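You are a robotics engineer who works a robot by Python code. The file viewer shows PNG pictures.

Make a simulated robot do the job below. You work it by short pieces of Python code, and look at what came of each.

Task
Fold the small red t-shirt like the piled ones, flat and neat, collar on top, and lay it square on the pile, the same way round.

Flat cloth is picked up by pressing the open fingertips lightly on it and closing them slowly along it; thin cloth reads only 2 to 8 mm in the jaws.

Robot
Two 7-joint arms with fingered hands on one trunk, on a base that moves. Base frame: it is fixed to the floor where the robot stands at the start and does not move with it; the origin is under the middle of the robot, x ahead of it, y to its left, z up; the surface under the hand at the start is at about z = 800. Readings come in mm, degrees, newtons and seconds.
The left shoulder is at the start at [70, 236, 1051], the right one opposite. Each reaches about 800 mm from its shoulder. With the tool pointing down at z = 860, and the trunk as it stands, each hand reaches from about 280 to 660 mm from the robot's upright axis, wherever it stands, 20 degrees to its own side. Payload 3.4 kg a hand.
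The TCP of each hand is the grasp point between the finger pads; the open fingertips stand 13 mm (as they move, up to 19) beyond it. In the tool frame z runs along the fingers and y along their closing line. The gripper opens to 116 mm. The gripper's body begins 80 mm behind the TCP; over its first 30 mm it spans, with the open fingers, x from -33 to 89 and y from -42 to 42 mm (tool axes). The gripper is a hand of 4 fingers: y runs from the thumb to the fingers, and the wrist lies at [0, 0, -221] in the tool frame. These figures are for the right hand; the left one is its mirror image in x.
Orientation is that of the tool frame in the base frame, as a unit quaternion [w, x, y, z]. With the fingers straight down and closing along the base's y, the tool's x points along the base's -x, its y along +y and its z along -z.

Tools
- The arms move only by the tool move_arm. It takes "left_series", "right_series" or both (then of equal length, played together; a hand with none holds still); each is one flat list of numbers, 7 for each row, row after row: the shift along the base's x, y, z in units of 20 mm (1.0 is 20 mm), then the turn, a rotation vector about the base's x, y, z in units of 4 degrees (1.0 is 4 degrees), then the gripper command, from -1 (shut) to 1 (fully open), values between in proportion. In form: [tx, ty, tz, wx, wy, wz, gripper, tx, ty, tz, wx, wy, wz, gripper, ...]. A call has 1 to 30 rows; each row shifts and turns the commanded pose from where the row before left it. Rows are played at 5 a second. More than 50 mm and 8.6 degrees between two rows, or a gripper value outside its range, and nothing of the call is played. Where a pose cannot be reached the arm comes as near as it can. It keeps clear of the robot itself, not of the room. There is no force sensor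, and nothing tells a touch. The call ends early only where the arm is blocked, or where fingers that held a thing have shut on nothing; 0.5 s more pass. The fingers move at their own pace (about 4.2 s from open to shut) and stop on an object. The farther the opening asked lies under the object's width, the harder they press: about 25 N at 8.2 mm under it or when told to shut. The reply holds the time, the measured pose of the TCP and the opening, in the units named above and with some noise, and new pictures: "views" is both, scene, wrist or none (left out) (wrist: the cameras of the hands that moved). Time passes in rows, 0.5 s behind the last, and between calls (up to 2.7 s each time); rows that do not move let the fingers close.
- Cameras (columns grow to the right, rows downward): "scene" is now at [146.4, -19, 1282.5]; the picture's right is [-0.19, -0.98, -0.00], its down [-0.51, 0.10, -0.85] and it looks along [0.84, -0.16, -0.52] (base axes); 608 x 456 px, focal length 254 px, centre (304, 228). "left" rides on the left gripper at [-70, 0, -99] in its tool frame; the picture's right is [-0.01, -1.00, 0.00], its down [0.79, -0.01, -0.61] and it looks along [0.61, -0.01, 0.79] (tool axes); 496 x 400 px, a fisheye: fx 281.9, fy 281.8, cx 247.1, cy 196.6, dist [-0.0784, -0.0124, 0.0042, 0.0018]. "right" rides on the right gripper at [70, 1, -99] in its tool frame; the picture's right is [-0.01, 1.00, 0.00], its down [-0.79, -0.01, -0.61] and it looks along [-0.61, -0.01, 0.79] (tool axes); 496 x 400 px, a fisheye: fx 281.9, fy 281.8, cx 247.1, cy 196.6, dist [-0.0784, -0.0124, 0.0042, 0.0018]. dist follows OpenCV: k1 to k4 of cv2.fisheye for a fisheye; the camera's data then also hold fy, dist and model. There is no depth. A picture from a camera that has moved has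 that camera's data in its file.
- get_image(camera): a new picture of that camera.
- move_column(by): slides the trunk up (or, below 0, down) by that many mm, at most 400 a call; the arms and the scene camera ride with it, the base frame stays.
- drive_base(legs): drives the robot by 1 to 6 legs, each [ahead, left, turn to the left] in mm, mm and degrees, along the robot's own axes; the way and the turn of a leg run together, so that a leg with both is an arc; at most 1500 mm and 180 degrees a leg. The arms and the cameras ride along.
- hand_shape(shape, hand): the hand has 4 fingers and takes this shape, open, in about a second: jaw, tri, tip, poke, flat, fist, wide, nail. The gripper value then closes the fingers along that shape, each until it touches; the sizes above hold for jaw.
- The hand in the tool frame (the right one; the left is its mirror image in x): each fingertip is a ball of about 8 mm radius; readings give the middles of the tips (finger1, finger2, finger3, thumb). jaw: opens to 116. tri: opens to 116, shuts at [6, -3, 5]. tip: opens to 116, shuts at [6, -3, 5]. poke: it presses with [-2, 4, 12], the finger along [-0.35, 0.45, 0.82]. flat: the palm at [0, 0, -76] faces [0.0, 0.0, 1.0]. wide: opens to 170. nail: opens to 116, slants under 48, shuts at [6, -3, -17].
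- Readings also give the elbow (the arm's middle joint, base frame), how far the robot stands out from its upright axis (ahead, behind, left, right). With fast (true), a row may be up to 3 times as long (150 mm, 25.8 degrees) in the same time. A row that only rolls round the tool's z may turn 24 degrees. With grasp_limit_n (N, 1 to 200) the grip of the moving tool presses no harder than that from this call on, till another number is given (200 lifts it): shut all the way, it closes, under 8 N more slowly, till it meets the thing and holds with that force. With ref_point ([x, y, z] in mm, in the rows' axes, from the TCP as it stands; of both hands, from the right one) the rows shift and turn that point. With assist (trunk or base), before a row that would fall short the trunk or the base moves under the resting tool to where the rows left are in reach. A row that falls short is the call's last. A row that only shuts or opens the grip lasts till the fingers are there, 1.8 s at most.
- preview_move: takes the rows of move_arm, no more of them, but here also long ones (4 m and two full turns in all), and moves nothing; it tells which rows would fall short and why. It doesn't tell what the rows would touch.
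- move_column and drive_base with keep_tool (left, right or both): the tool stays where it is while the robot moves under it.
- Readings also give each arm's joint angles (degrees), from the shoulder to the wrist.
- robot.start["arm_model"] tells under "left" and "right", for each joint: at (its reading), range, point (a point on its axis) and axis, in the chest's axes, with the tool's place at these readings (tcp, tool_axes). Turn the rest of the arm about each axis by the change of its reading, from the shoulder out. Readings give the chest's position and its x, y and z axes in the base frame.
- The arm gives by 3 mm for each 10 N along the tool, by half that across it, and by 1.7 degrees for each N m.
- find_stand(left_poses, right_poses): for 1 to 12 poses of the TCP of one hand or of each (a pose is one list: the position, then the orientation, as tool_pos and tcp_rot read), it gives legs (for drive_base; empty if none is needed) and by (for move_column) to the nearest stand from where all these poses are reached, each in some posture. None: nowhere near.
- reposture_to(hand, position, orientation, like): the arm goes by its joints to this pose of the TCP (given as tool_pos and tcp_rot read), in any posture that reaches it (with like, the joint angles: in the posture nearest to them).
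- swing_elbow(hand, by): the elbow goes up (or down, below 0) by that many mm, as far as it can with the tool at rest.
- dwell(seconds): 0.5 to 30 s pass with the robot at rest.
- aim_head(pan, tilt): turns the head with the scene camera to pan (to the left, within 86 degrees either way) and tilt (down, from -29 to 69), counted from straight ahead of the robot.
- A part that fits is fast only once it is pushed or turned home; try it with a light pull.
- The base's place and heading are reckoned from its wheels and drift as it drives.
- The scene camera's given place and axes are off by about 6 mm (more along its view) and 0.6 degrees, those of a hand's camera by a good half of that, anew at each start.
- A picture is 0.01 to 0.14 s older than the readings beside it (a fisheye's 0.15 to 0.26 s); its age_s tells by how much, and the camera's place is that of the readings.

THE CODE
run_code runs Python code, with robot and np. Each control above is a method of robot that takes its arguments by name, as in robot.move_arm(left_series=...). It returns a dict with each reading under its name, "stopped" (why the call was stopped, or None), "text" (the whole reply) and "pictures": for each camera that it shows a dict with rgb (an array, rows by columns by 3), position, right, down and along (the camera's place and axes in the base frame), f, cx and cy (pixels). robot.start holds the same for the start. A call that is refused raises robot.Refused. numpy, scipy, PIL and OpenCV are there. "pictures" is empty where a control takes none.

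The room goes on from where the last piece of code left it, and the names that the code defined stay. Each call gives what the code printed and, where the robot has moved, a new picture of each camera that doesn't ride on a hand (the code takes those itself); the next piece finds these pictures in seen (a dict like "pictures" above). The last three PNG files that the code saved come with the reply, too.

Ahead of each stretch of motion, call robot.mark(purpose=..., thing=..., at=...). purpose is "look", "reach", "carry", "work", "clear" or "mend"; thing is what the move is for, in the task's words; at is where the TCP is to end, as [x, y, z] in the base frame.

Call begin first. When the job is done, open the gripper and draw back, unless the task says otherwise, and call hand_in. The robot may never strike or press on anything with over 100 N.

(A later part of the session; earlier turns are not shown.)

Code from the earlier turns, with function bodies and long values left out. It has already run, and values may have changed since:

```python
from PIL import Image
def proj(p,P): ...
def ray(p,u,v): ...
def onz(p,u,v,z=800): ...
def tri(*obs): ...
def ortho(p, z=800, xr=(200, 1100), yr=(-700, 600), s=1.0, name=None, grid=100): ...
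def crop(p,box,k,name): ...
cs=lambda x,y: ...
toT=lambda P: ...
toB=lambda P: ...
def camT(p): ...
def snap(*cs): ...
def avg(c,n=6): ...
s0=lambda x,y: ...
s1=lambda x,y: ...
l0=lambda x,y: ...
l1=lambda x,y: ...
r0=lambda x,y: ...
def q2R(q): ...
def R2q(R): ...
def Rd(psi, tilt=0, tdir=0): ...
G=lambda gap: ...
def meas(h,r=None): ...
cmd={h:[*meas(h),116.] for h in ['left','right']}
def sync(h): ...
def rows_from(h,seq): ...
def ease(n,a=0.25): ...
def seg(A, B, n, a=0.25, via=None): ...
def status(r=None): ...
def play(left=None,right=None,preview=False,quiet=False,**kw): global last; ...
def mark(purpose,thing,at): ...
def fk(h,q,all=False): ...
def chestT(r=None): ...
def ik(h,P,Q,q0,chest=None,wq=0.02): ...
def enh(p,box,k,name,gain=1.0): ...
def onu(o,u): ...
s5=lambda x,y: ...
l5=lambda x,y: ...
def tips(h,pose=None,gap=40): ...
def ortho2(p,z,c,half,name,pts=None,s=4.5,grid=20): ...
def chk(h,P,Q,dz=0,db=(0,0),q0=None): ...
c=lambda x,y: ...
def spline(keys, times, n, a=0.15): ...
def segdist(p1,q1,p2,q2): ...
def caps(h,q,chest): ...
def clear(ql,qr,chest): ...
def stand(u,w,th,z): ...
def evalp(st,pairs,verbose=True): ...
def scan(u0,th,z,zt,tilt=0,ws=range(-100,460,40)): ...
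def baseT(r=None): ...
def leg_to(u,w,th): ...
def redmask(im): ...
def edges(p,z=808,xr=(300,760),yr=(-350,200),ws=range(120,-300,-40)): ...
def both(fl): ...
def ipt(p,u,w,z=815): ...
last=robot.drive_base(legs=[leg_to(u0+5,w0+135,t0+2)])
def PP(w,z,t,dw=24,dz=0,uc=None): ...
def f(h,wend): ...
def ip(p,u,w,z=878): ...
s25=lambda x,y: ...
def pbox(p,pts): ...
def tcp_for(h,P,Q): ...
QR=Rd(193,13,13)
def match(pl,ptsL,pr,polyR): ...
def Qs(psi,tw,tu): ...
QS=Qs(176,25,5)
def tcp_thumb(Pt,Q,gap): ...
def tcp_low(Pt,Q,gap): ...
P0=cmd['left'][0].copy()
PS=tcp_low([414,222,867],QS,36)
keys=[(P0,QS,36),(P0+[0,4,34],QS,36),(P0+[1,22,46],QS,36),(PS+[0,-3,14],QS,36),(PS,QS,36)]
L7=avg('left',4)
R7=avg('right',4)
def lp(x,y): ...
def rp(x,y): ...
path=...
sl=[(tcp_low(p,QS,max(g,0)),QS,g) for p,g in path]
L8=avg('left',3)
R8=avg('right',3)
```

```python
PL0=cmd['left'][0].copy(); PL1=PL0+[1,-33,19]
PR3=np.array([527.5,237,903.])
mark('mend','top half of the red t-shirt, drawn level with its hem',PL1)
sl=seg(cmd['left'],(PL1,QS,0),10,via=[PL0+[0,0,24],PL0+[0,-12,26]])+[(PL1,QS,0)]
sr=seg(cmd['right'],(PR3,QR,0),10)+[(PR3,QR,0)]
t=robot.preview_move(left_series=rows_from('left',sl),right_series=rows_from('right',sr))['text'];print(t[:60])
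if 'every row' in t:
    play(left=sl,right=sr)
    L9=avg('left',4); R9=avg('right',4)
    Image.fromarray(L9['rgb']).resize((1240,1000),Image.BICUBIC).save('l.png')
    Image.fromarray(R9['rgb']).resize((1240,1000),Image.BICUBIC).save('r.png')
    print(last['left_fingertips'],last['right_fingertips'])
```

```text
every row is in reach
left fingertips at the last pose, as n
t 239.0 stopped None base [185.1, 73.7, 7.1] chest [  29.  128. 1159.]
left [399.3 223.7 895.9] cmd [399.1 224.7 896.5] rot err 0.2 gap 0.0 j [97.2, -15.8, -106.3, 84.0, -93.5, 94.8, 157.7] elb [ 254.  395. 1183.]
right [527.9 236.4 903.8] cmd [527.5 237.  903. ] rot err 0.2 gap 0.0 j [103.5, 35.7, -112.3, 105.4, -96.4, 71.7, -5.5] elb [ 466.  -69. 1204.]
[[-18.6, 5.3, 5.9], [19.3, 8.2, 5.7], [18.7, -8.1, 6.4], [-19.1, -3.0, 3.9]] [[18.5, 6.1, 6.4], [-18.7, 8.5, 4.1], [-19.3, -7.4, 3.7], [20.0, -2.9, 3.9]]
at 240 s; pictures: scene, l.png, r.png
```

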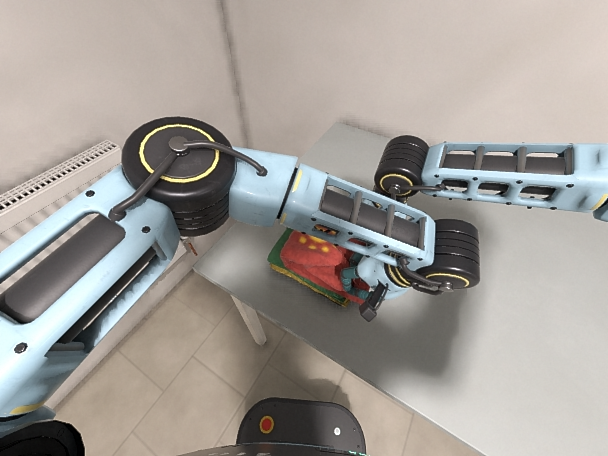

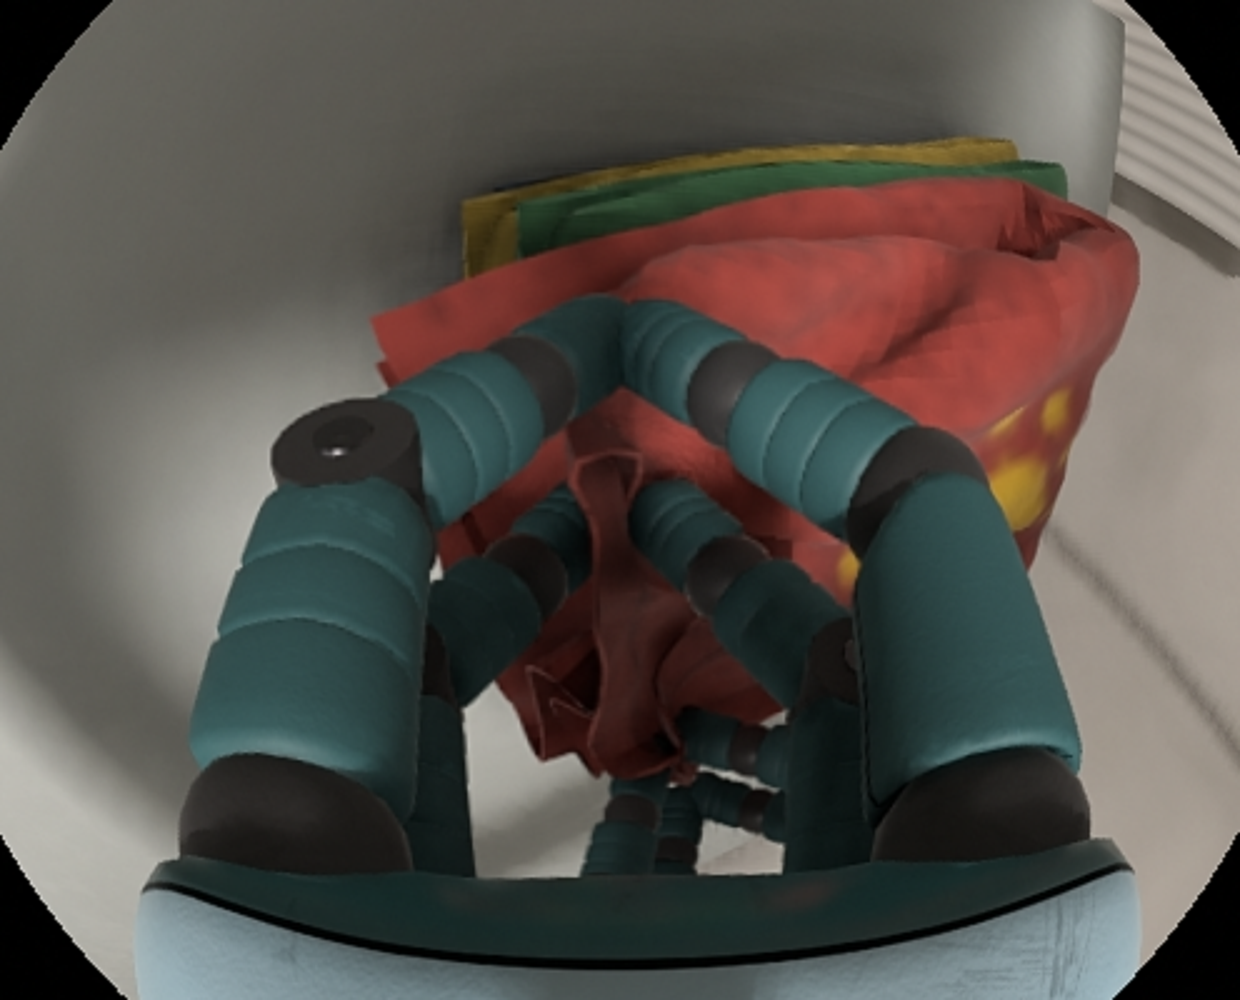

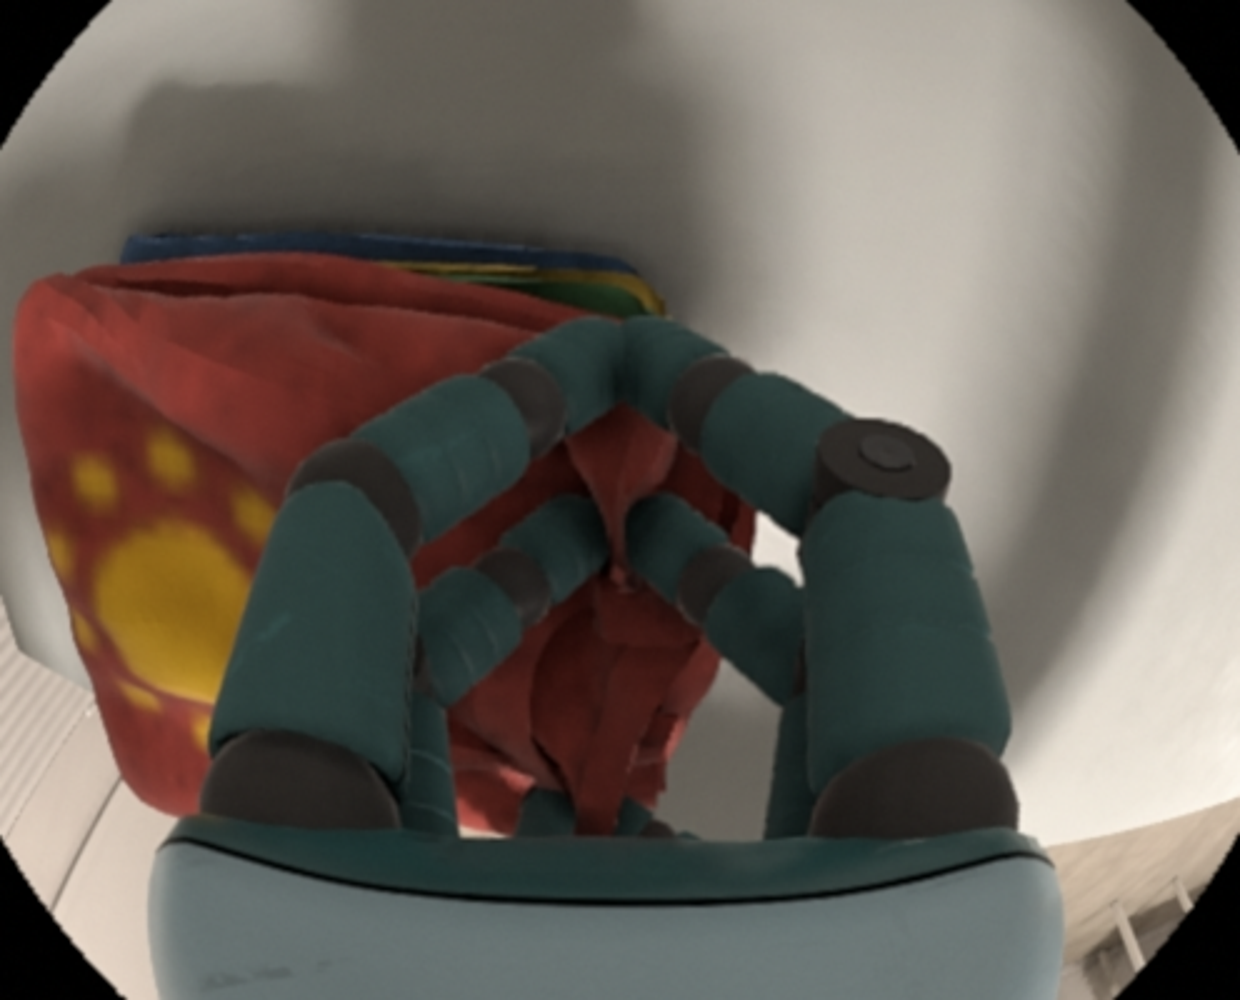

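```python
S9=avg('scene',4)
ortho(S9,z=860,xr=(320,600),yr=(140,480),s=3,name='s.png',grid=20)
ortho(L9,z=860,xr=(320,600),yr=(140,480),s=3,name='l.png',grid=20)
ortho(R9,z=860,xr=(320,600),yr=(140,480),s=3,name='r.png',grid=20)
def lp(x,y): return (L9,x/2.5,y/2.5)
def rp(x,y): return (R9,x/2.5,y/2.5)
for z in (850,860,870,880):
    print(z,[np.round(onz(*lp(x,y),z),0)[:2].tolist() for x,y in [(372,320),(520,205),(463,202),(1062,168),(1020,182),(1135,250),(625,290),(700,245),(900,240),(800,195)]])
```

```text
850 [[381.0, 192.0], [365.0, 226.0], [361.0, 215.0], [365.0, 436.0], [372.0, 404.0], [408.0, 543.0], [390.0, 249.0], [383.0, 269.0], [391.0, 339.0], [373.0, 299.0]]
860 [[377.0, 192.0], [361.0, 223.0], [358.0, 213.0], [362.0, 418.0], [368.0, 388.0], [401.0, 517.0], [385.0, 244.0], [378.0, 263.0], [385.0, 328.0], [369.0, 290.0]]
870 [[372.0, 191.0], [358.0, 221.0], [355.0, 211.0], [358.0, 399.0], [364.0, 371.0], [395.0, 490.0], [380.0, 240.0], [373.0, 257.0], [380.0, 317.0], [365.0, 282.0]]
880 [[368.0, 191.0], [355.0, 218.0], [352.0, 209.0], [355.0, 380.0], [360.0, 355.0], [388.0, 463.0], [375.0, 235.0], [369.0, 251.0], [375.0, 305.0], [361.0, 274.0]]
at 243 s; pictures: s.png, l.png, r.png
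```

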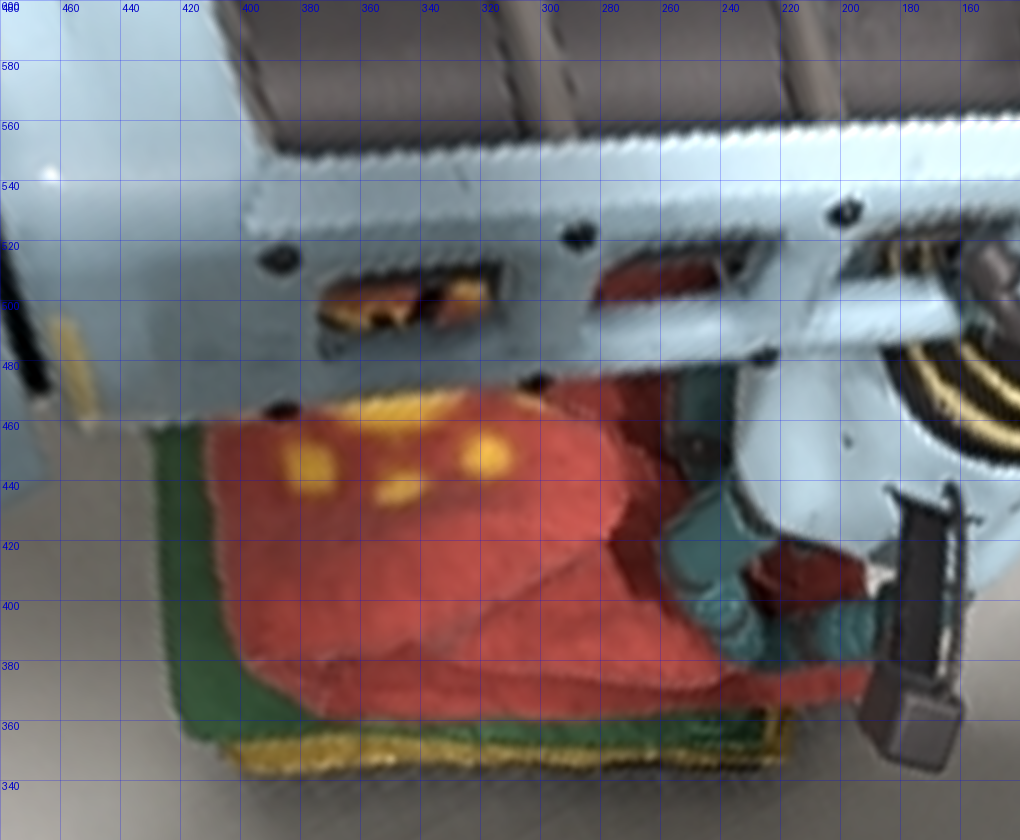

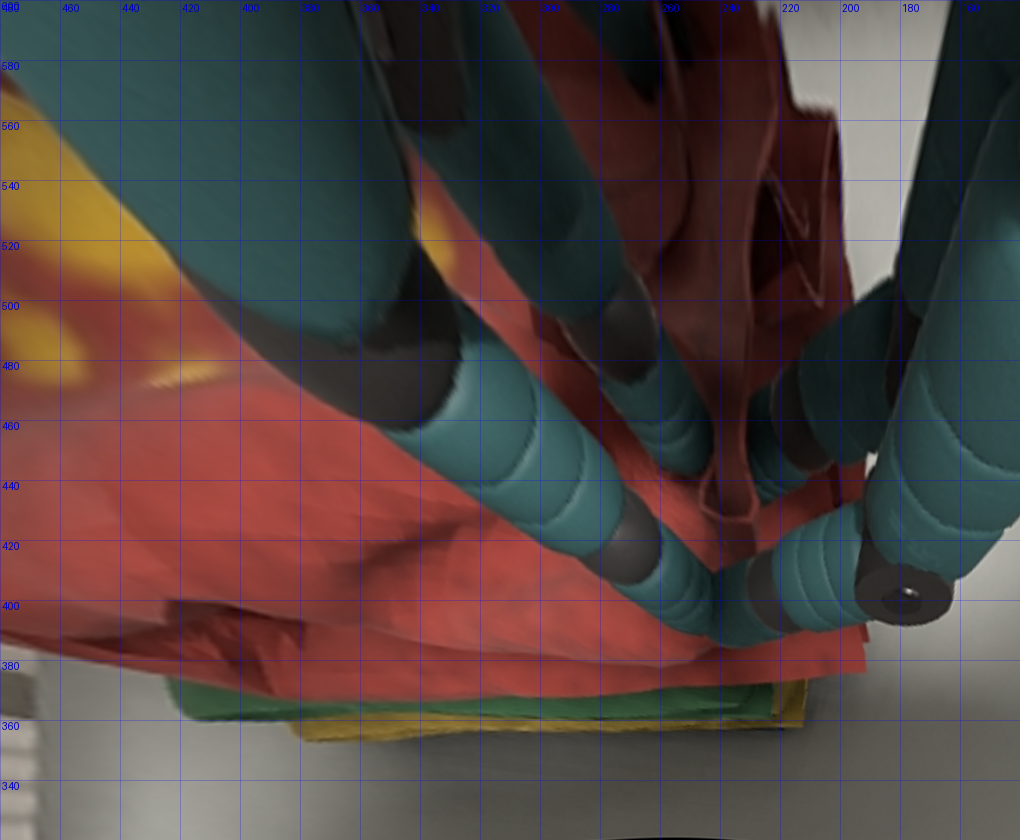

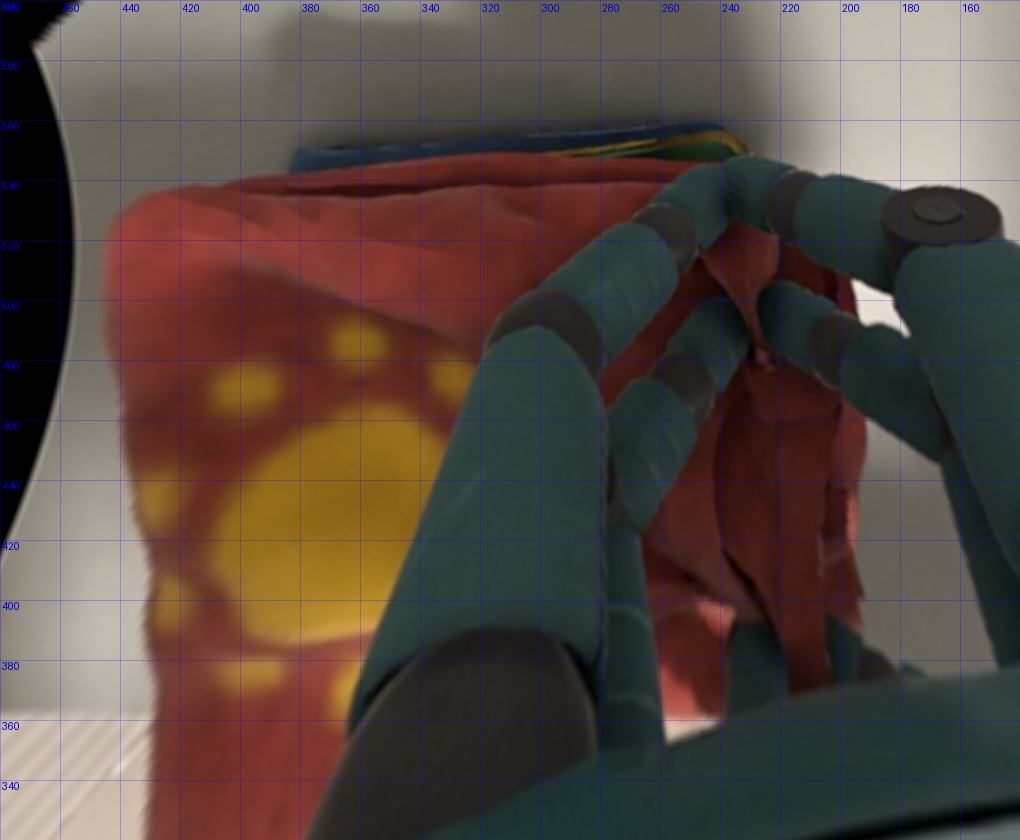

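```python
PL2=PL1+[0,-14,-3]; PR4=PR3+[0,-16,-3]
mark('mend','top half of the red t-shirt, drawn level with its hem',PL2)
sl=seg(cmd['left'],(PL2,QS,0),5); sr=seg(cmd['right'],(PR4,QR,0),5)
# release: the tip on the chest side stays put, the other one swings away
def tip_plus_w(h,P,Q,g):
    x=19 if h=='left' else -19
    c=[P+Q.apply([x,s*(g/2+6),5]) for s in (-1,1)]; return max(c,key=lambda q:q[1])
aL=tip_plus_w('left',PL2,QS,0); aR=tip_plus_w('right',PR4,QR,0)
print(aL,aR)
for i,g in enumerate((6,12,18,24,30,36)):
    Q=Qs(176,25-1.7*(i+1),5); P=aL+[0,0.5*i,1.0*i]-(tip_plus_w('left',np.zeros(3),Q,g)); sl.append((P,Q,g))
    P=aR+[0,0.5*i,1.5*i]-(tip_plus_w('right',np.zeros(3),QR,g)); sr.append((P,QR,g))
for s in sl[4:]: print(s[0].round(),(s[0]+s[1].apply([0,0,-221])).round(),tips('left',(s[0],s[1]),s[2])[2:].round().tolist())
for s in sr[4:]: print(s[0].round(),tips('right',(s[0],s[1]),s[2])[:2].round().tolist())
t=robot.preview_move(left_series=rows_from('left',sl),right_series=rows_from('right',sr))['text'];print(t[:200])
if 'every row' in t:
    play(left=sl,right=sr)
    L10=avg('left',3); R10=avg('right',3)
    Image.fromarray(L10['rgb']).resize((1240,1000),Image.BICUBIC).save('l.png')
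    Image.fromarray(R10['rgb']).resize((1240,1000),Image.BICUBIC).save('r.png')
    print(last['left_fingertips'],last['right_fingertips'])
```

```text
[418.72905548 216.64655393 892.46096904] [509.2076781  222.93470938 890.85407964]
[399. 211. 893.] [ 382.  118. 1093.] [[419.0, 218.0, 893.0], [418.0, 204.0, 886.0]]
[399. 208. 892.] [ 381.  121. 1095.] [[419.0, 218.0, 893.0], [418.0, 198.0, 884.0]]
[399. 206. 893.] [ 381.  125. 1097.] [[419.0, 219.0, 894.0], [417.0, 193.0, 884.0]]
[399. 203. 893.] [ 380.  128. 1100.] [[419.0, 220.0, 895.0], [417.0, 188.0, 883.0]]
[398. 201. 893.] [ 380.  132. 1103.] [[419.0, 220.0, 896.0], [417.0, 182.0, 883.0]]
[398. 199. 894.] [ 380.  136. 1105.] [[419.0, 221.0, 897.0], [416.0, 177.0, 884.0]]
[398. 196. 895.] [ 379.  140. 1108.] [[419.0, 221.0, 898.0], [416.0, 171.0, 884.0]]
[528. 221. 900.] [[509.0, 225.0, 891.0], [512.0, 209.0, 891.0]]
[528. 218. 900.] [[509.0, 225.0, 891.0], [514.0, 203.0, 891.0]]
[529. 216. 902.] [[509.0, 225.0, 892.0], [515.0, 198.0, 892.0]]
[530. 213. 903.] [[509.0, 226.0, 894.0], [516.0, 193.0, 894.0]]
[530. 211. 904.] [[509.0, 226.0, 895.0], [518.0, 187.0, 895.0]]
[531. 208. 906.] [[509.0, 227.0, 897.0], [519.0, 182.0, 897.0]]
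[532. 206. 908.] [[509.0, 227.0, 898.0], [520.0, 177.0, 898.0]]
every row is in reach
left fingertips at the last pose, as now bent (base frame): [[537.0, 16.0, 886.0], [570.0, -2.0, 888.0], [577.0, 12.0, 891.0], [540.0, 23.0, 890.0]]
right fingertips at the last 
t 246.1 stopped None base [185.1, 73.7, 7.1] chest [  29.  128. 1159.]
left [398.5 195.1 894.2] cmd [398.  196.2 894.8] rot err 0.4 gap 36.0 j [95.3, -13.1, -102.8, 86.2, -93.5, 89.2, 158.2] elb [ 253.  407. 1177.]
right [532.3 205.1 908. ] cmd [531.5 206.  907.5] rot err 0.2 gap 35.9 j [104.9, 42.2, -113.1, 110.2, -97.3, 72.1, -7.3] elb [ 461. -100. 1205.]
[[-19.3, 25.7, 5.2], [18.5, 25.9, 4.6], [19.4, -26.4, 4.9], [-18.6, -26.0, 4.2]] [[19.1, 26.0, 4.9], [-18.7, 25.6, 5.1], [-19.2, -25.8, 4.9], [19.6, -25.5, 5.0]]
at 246 s; pictures: scene, l.png, r.png
```

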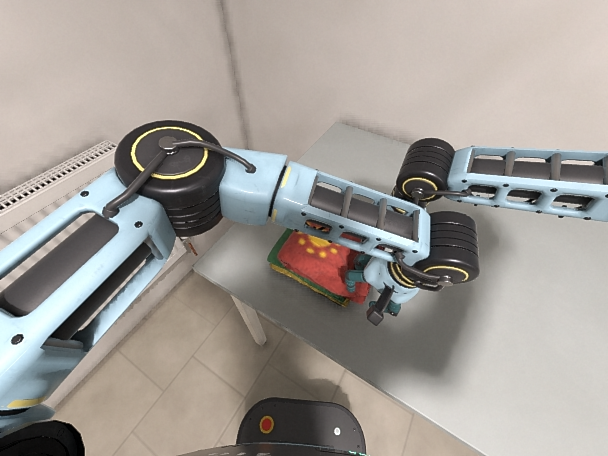

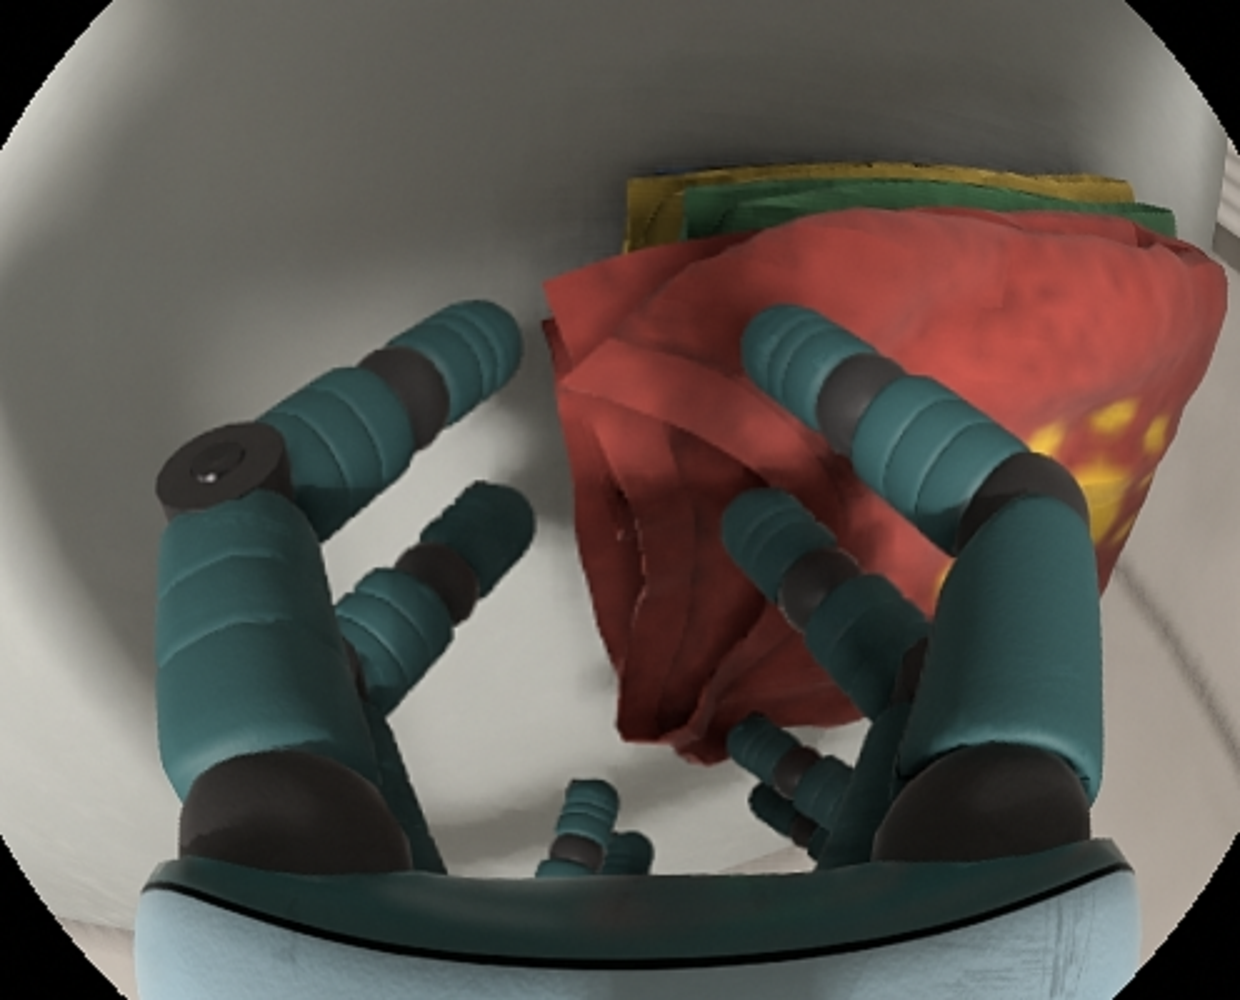

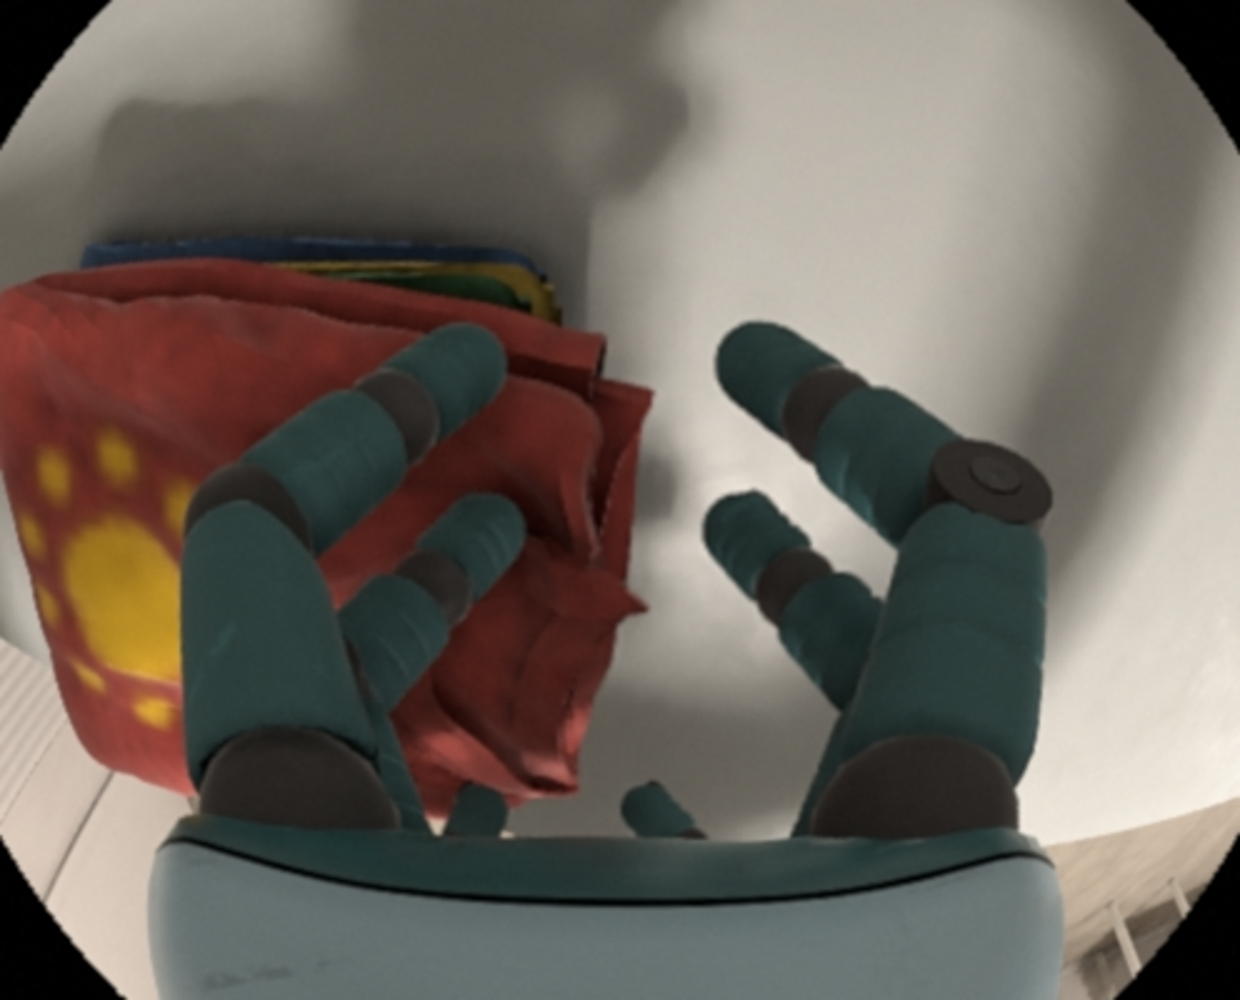

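```python
for psi in (180,175,165):
  for tw in (-40,-50,-60):
    Q=Qs(psi,tw,0)
    for P in ([455,385,872],[455,440,930]):
        q,e,el=ik('left',P,Q,np.array(last['left_joints']) if 'left_joints' in last else np.array([95.3,-13.1,-102.8,86.2,-93.5,89.2,158.2]))
        print(psi,tw,P,np.round(q),round(e,1),el.round())
QF=Qs(180,-50,0)
PF0=np.array([455,432,925.])
keys=[tuple(cmd['left']),(cmd['left'][0]+[3,8,50],Qs(176,10,5),46),(np.array([435,320,975.]),Qs(178,-22,2),60),(PF0,QF,60)]
sl=spline(keys,[0,0.22,0.6,1],18)
PRc=np.array([560,170,1010.])
sr=seg(cmd['right'],(PRc,QR,116),12,via=[cmd['right'][0]+[0,0,50]]); sr=[(p,q,36 if i<2 else 116) for i,(p,q,g) in enumerate(sr)]+[(PRc,QR,116)]*6
print(robot.preview_move(left_series=rows_from('left',sl),right_series=rows_from('right',sr))['text'])
```

```text
180 -40 [455, 385, 872] [ 69.  27. -77.  67. -68.  79.  97.] 0.0 [ 154.  566. 1074.]
180 -40 [455, 440, 930] [ 75.  30. -74.  63. -65.  88.  94.] 0.0 [ 150.  579. 1101.]
180 -50 [455, 385, 872] [ 64.  25. -71.  60. -64.  82.  89.] 0.0 [ 153.  558. 1054.]
180 -50 [455, 440, 930] [ 71.  28. -69.  56. -61.  91.  88.] 0.0 [ 153.  571. 1084.]
180 -60 [455, 385, 872] [ 60.  22. -65.  51. -59.  87.  82.] 0.0 [ 157.  544. 1039.]
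180 -60 [455, 440, 930] [ 67.  24. -64.  46. -57.  96.  83.] 0.0 [ 160.  559. 1070.]
175 -40 [455, 385, 872] [ 69.  27. -77.  67. -69.  79.  92.] 0.0 [ 154.  566. 1073.]
175 -40 [455, 440, 930] [ 75.  30. -74.  63. -66.  88.  89.] 0.0 [ 150.  579. 1100.]
175 -50 [455, 385, 872] [ 64.  25. -71.  60. -64.  82.  85.] 0.0 [ 153.  557. 1054.]
175 -50 [455, 440, 930] [ 70.  27. -68.  56. -61.  92.  83.] 0.0 [ 153.  571. 1083.]
175 -60 [455, 385, 872] [ 60.  21. -65.  51. -59.  87.  77.] 0.0 [ 157.  543. 1038.]
175 -60 [455, 440, 930] [ 67.  24. -63.  46. -57.  96.  78.] 0.0 [ 160.  558. 1069.]
165 -40 [455, 385, 872] [ 68.  26. -76.  67. -69.  79.  82.] 0.0 [ 154.  565. 1071.]
165 -40 [455, 440, 930] [ 74.  29. -73.  63. -66.  88.  79.] 0.0 [ 150.  578. 1099.]
165 -50 [455, 385, 872] [ 63.  25. -70.  60. -65.  83.  75.] 0.0 [ 152.  557. 1052.]
165 -50 [455, 440, 930] [ 70.  27. -67.  55. -62.  92.  74.] 0.0 [ 153.  571. 1082.]
165 -60 [455, 385, 872] [ 60.  22. -66.  51. -59.  87.  67.] 0.1 [ 157.  544. 1039.]
165 -60 [455, 440, 930] [ 67.  24. -62.  46. -58.  97.  68.] 0.0 [ 160.  558. 1068.]
every row is in reach
left fingertips at the last pose, as now bent (base frame): [[663.0, 201.0, 941.0], [699.0, 188.0, 941.0], [711.0, 220.0, 902.0], [675.0, 232.0, 901.0]]
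right fingertips at the last pose, as now bent (base frame): [[715.0, -96.0, 1010.0], [678.0, -91.0, 1001.0], [684.0, -40.0, 1001.0], [721.0, -44.0, 1010.0]]
at 246 s; pictures: scene
```

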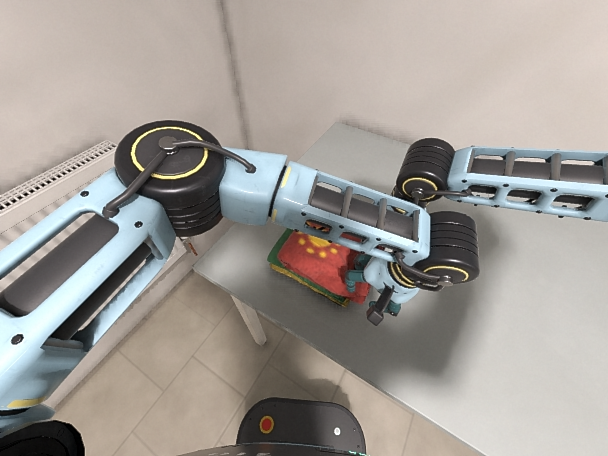

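```python
mark('mend','fold edge of the red t-shirt, to slide it square on the pile',PF0)
play(left=sl,right=sr)
L11=avg('left',4); R11=avg('right',4); S11=avg('scene',4)
Image.fromarray(L11['rgb']).resize((1240,1000),Image.BICUBIC).save('l.png')
Image.fromarray(R11['rgb']).resize((1240,1000),Image.BICUBIC).save('r.png')
ortho(S11,z=865,xr=(320,600),yr=(140,480),s=3,name='s.png',grid=20)
```

```text
t 250.9 stopped None base [185.1, 73.7, 7.1] chest [  29.  129. 1157.]
left [454.9 431.3 924.8] cmd [455. 432. 925.] rot err 0.3 gap 58.8 j [72.3, 29.1, -74.1, 58.9, -57.0, 87.9, 88.7] elb [ 148.  577. 1088.]
right [ 560.8  170.5 1010.2] cmd [ 560.  170. 1010.] rot err 0.2 gap 115.6 j [115.5, 49.9, -107.6, 108.7, -86.2, 82.7, -19.2] elb [ 444. -140. 1235.]
at 251 s; pictures: scene, l.png, r.png, s.png
```

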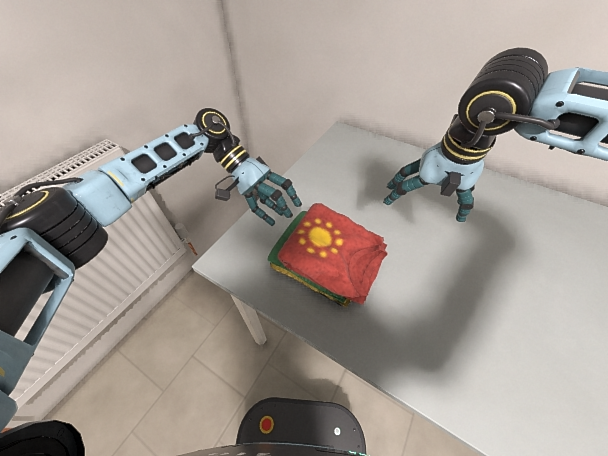

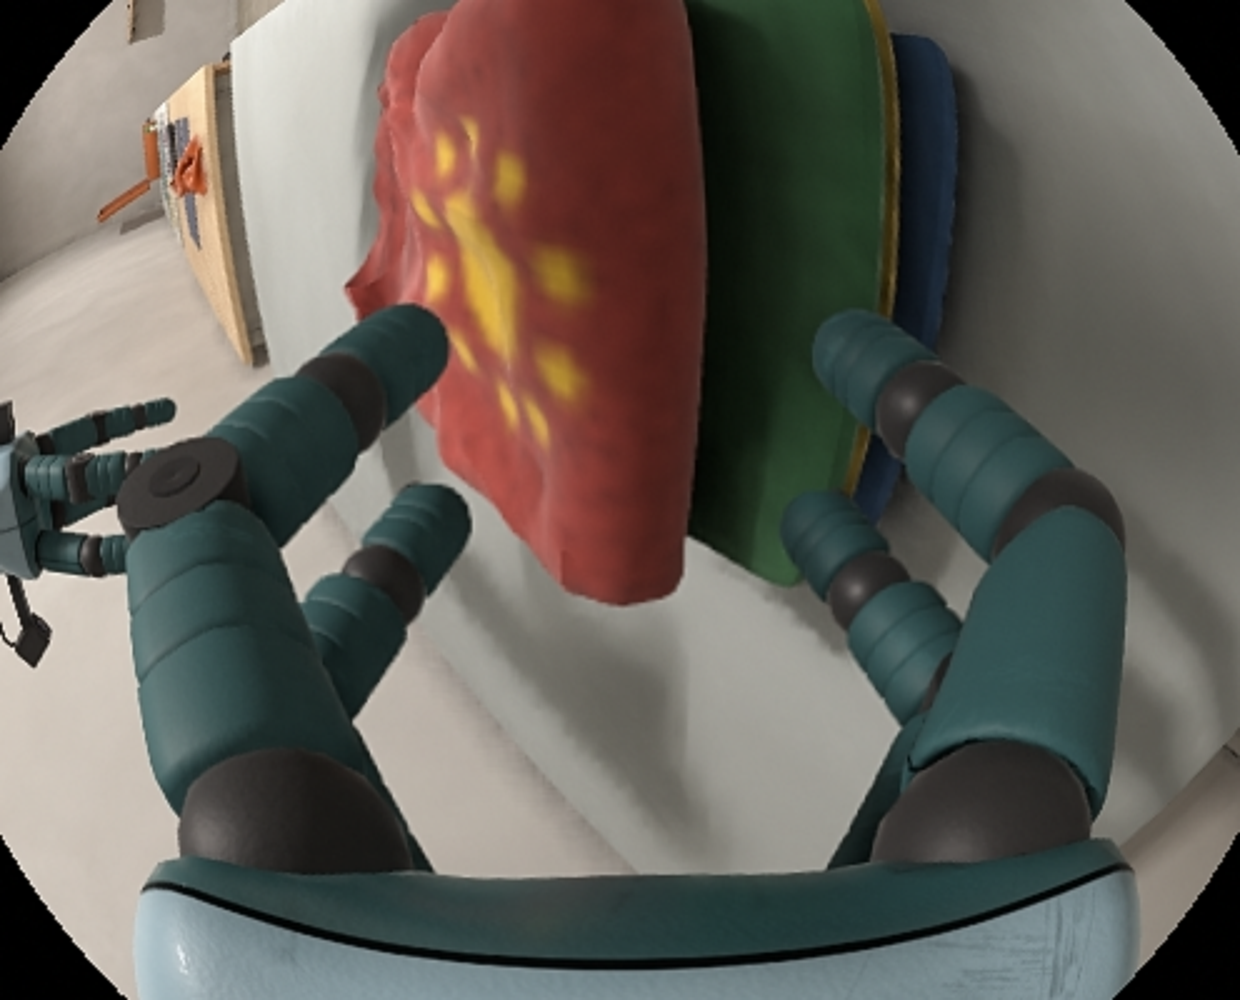

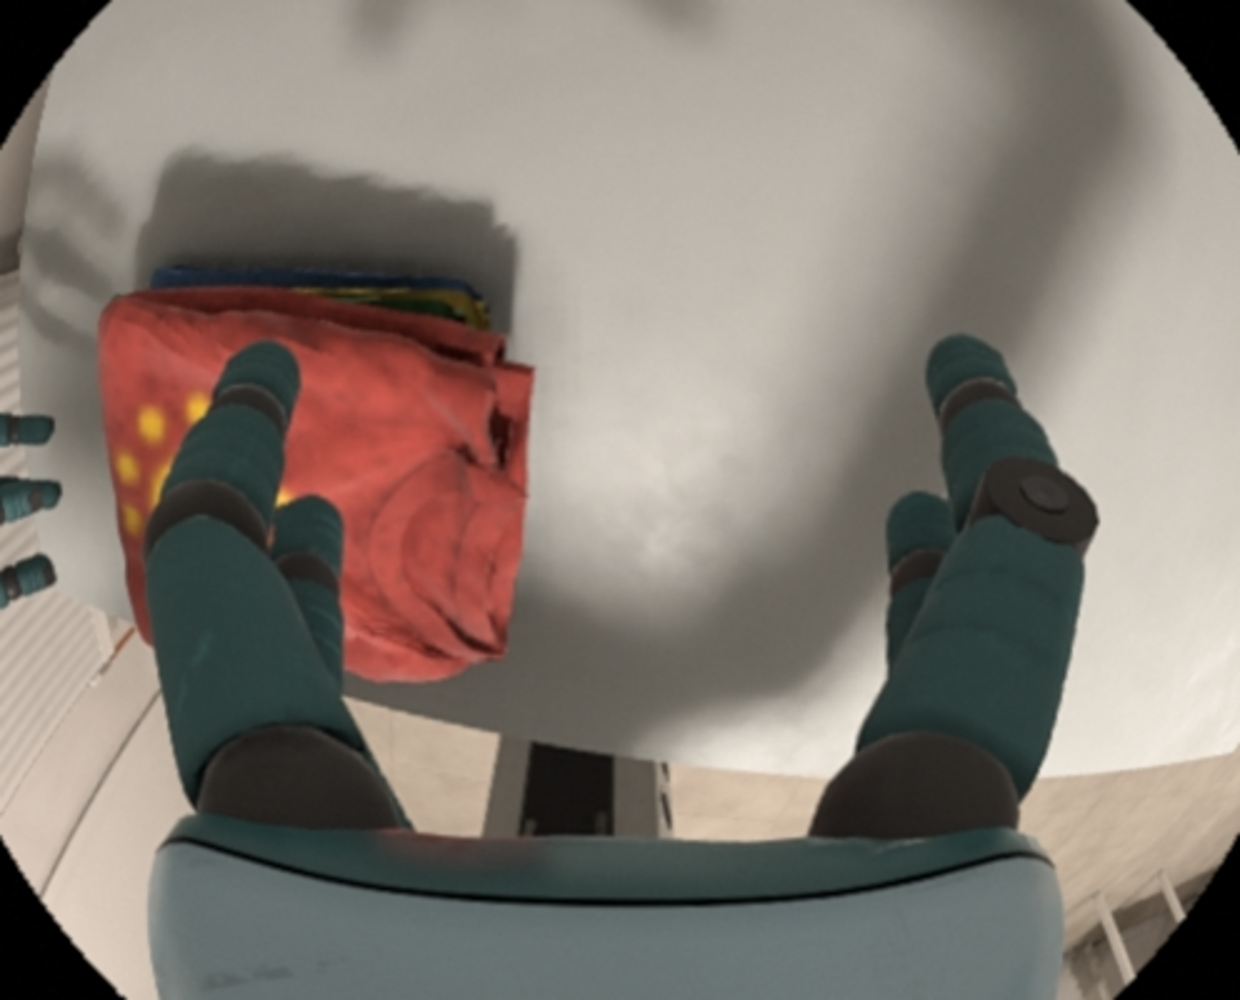

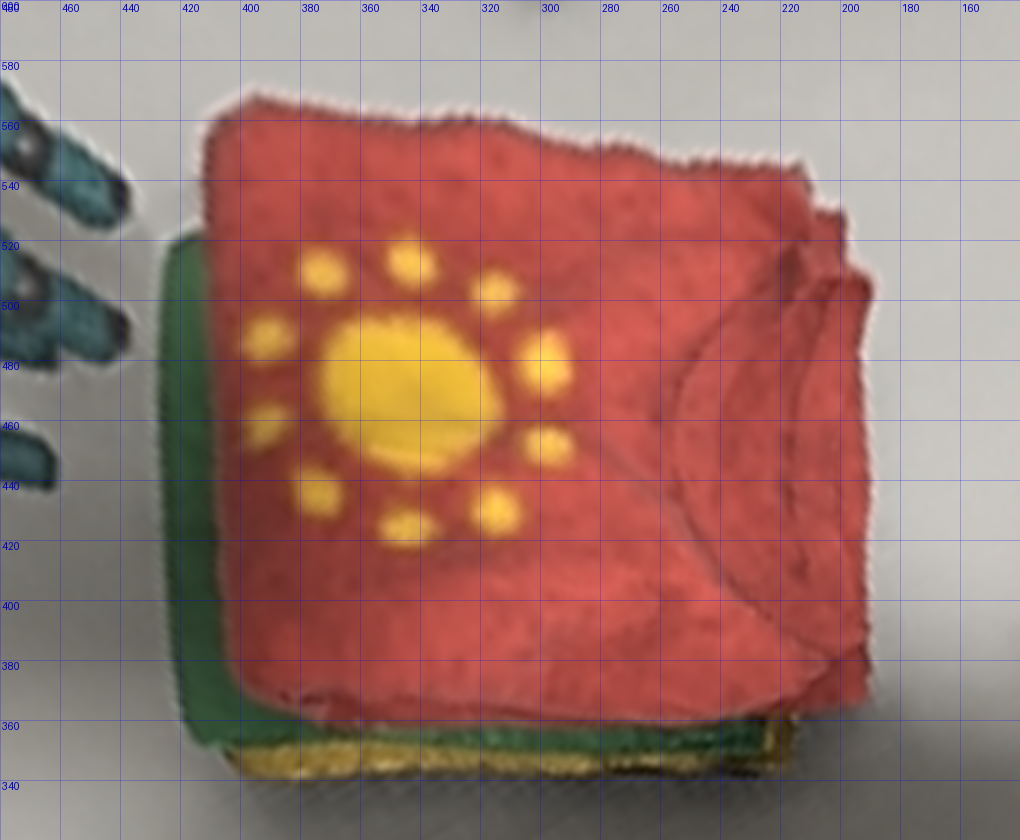

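```python
def lp(x,y): return (L11,x/2.5,y/2.5)
def rp(x,y): return (R11,x/2.5,y/2.5)
def sp(x,y):
    P=np.array([600-y/3,480-x/3,865.]); uv=proj(S11,P); return (S11,uv[0],uv[1])
print('dot near fold a',tri(lp(560,275),sp(265,425),rp(131,520)))
print('dot near fold b',tri(lp(558,373),sp(268,340),rp(127,467)))
print('dot c',tri(lp(533,420),sp(323,273),rp(151,423)))
print('dot d',tri(lp(509,175),sp(318,493)))
print('dot e',tri(lp(445,155),sp(408,528)))
print('dot f',tri(lp(425,205),sp(495,510)))
print('dot g',tri(lp(510,408),sp(410,262),rp(199,410)))
print('far neck pt',tri(lp(348,288),sp(872,288),rp(526,495)))
print('near neck pt',tri(sp(862,645),rp(500,655)))
print('hem far',tri(sp(845,213),rp(533,368)))
print('green fold far corner',tri(lp(795,585),sp(175,243)))
# silhouettes: intersect with plane u=const
def on_u(o,u):
    p,a,b=o; d=ray(p,a,b); return (p['position']+d*(u-p['position'][0])/d[0]).round(1)
def on_z(o,z): return np.round(onz(*o,z),1)
print(L11['position'])
for z in (850,860,870,880): print(z,'L red',[on_z(lp(x,y),z)[:2].tolist() for x,y in [(690,30),(706,260),(698,420),(686,550)]],'S',[on_z(sp(x,y),z)[:2].tolist() for x,y in [(222,620),(212,450),(205,170)]],'R',[on_z(rp(x,y),z)[:2].tolist() for x,y in [(99,340),(112,500),(135,610)]])
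for z in (835,840,845,850): print(z,'L green',[on_z(lp(x,y),z)[:2].tolist() for x,y in [(868,20),(882,200),(878,300),(850,470)]],'S',[on_z(sp(x,y),z)[:2].tolist() for x,y in [(175,660),(160,450),(163,270)]])
```

```text
dot near fold a (array([440.1, 377.2, 896.3]), array([2.2, 2.6, 1.9]))
dot near fold b (array([467.2, 376.3, 896.6]), array([2.7, 3. , 2.2]))
dot c (array([490.1, 360. , 894.5]), array([2.9, 3.2, 2.2]))
dot d (array([416. , 361. , 900.7]), array([1.5, 1.5]))
dot e (array([409., 333., 902.]), array([5.4, 5.4]))
dot f (array([424.2, 308.6, 895.6]), array([10.5, 10.5]))
dot g (array([498.6, 335.4, 888.1]), array([2.9, 3. , 1.6]))
far neck pt (array([492. , 189.8, 889.7]), array([4.4, 5. , 1.8]))
near neck pt (array([389.7, 191.8, 855.3]), array([0.9, 0.9]))
hem far (array([533.2, 198.4, 859.7]), array([0., 0.]))
green fold far corner (array([532. , 429.2, 851.4]), array([2.1, 2.1]))
[384.00760581 507.16090019 990.7       ]
850 L red [[378.0, 370.4], [446.4, 379.5], [499.3, 380.7], [554.4, 380.5]] S [[401.0, 412.5], [459.3, 416.0], [555.5, 418.4]] R [[509.4, 434.2], [416.9, 429.6], [341.8, 424.3]]
860 L red [[378.5, 380.1], [442.0, 388.6], [491.1, 389.7], [542.3, 389.5]] S [[395.9, 408.2], [453.1, 411.6], [547.3, 413.9]] R [[513.0, 424.9], [423.8, 420.5], [351.5, 415.3]]
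870 L red [[378.9, 389.8], [437.5, 397.7], [483.0, 398.7], [530.2, 398.5]] S [[390.8, 403.9], [446.8, 407.2], [539.2, 409.5]] R [[516.5, 415.6], [430.8, 411.3], [361.2, 406.4]]
880 L red [[379.3, 399.6], [433.1, 406.7], [474.8, 407.7], [518.1, 407.5]] S [[385.7, 399.5], [440.6, 402.7], [531.1, 405.0]] R [[520.1, 406.3], [437.7, 402.2], [370.9, 397.4]]
835 L green [[369.3, 416.8], [418.1, 424.5], [445.1, 427.4], [498.4, 429.3]] S [[394.5, 435.6], [468.7, 441.0], [532.3, 439.9]]
840 L green [[369.7, 419.7], [417.0, 427.2], [443.1, 430.0], [494.7, 431.8]] S [[392.0, 433.3], [465.6, 438.6], [528.6, 437.5]]
845 L green [[370.2, 422.6], [415.9, 429.8], [441.2, 432.6], [491.0, 434.3]] S [[389.6, 431.0], [462.5, 436.2], [524.9, 435.2]]
850 L green [[370.7, 425.5], [414.8, 432.5], [439.2, 435.1], [487.3, 436.8]] S [[387.2, 428.7], [459.3, 433.8], [521.1, 432.8]]
at 251 s; pictures: none, as the robot has not moved
```

```python
def tcp_lowF(w,z,g,Q=QF,u=455): # centre of the two lower (+w side) tips
    c=[Q.apply([0,s*(g/2+8),5]) for s in (-1,1)]; lo=min(c,key=lambda q:q[2]); return np.array([u,w,z])-lo
A=(tcp_lowF(406,860,46),QF,46)
mark('mend','fold edge of the red t-shirt, to slide it square on the pile',tcp_lowF(383,861,4))
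sl=seg(cmd['left'],A,7,via=[tcp_lowF(432,866,50)])
sl=[(p,q,g) for (p,q,_),g in zip(sl,(60,58,56,53,50,48,46))]
for w,z,g in [(403,860,41),(400,859.5,36),(397,859.5,31),(394,859.5,26),(391,860,21),(388,860,16),(386,860.5,11),(384,861,6),(383,861,2),(383,861,0),(383,861,0),(383,861,0)]:
    sl.append((tcp_lowF(w,z,max(g,2)),QF,g))
for s in sl[::2]: print(s[0].round(),tips('left',(s[0],s[1]),s[2])[2:].round().tolist())
t=robot.preview_move(left_series=rows_from('left',sl))['text'];print(t[:40])
if 'every row' in t:
    play(left=sl)
    L12=avg('left',4); S12=avg('scene',4)
    Image.fromarray(L12['rgb']).resize((1240,1000),Image.BICUBIC).save('l.png')
    ortho(S12,z=865,xr=(320,600),yr=(140,480),s=3,name='s.png',grid=20)
    print(last['left_fingertips'])
```

```text
[455. 430. 922.] [[474.0, 451.0, 890.0], [474.0, 402.0, 948.0]]
[455. 418. 906.] [[474.0, 438.0, 875.0], [474.0, 391.0, 930.0]]
[455. 401. 892.] [[474.0, 419.0, 863.0], [474.0, 376.0, 914.0]]
[455. 390. 887.] [[474.0, 406.0, 860.0], [474.0, 366.0, 907.0]]
[455. 387. 883.] [[474.0, 400.0, 860.0], [474.0, 367.0, 899.0]]
[455. 384. 879.] [[474.0, 394.0, 860.0], [474.0, 367.0, 892.0]]
[455. 382. 875.] [[474.0, 388.0, 860.0], [474.0, 367.0, 885.0]]
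[455. 381. 873.] [[474.0, 384.0, 861.0], [474.0, 370.0, 878.0]]
[455. 381. 871.] [[474.0, 382.0, 862.0], [474.0, 372.0, 874.0]]
[455. 381. 871.] [[474.0, 382.0, 862.0], [474.0, 372.0, 874.0]]
every row is in reach
left fingertips at
t 254.9 stopped None base [185.1, 73.7, 7.1] chest [  29.  129. 1157.]
left [455.2 380.1 871.3] cmd [455.  381.  871.1] rot err 0.2 gap 13.9 j [66.8, 26.2, -76.3, 62.5, -59.6, 79.3, 89.6] elb [ 151.  563. 1062.]
right [ 560.8  170.5 1010.2] cmd [ 560.  170. 1010.] rot err 0.2 gap 115.6 j [115.5, 49.9, -107.6, 108.7, -86.2, 82.7, -19.2] elb [ 444. -140. 1235.]
[[-19.5, 6.3, 1.0], [19.6, 8.9, 2.2], [18.1, -8.3, 2.5], [-19.3, -11.0, 1.8]]
at 256 s; pictures: scene, l.png, s.png
```

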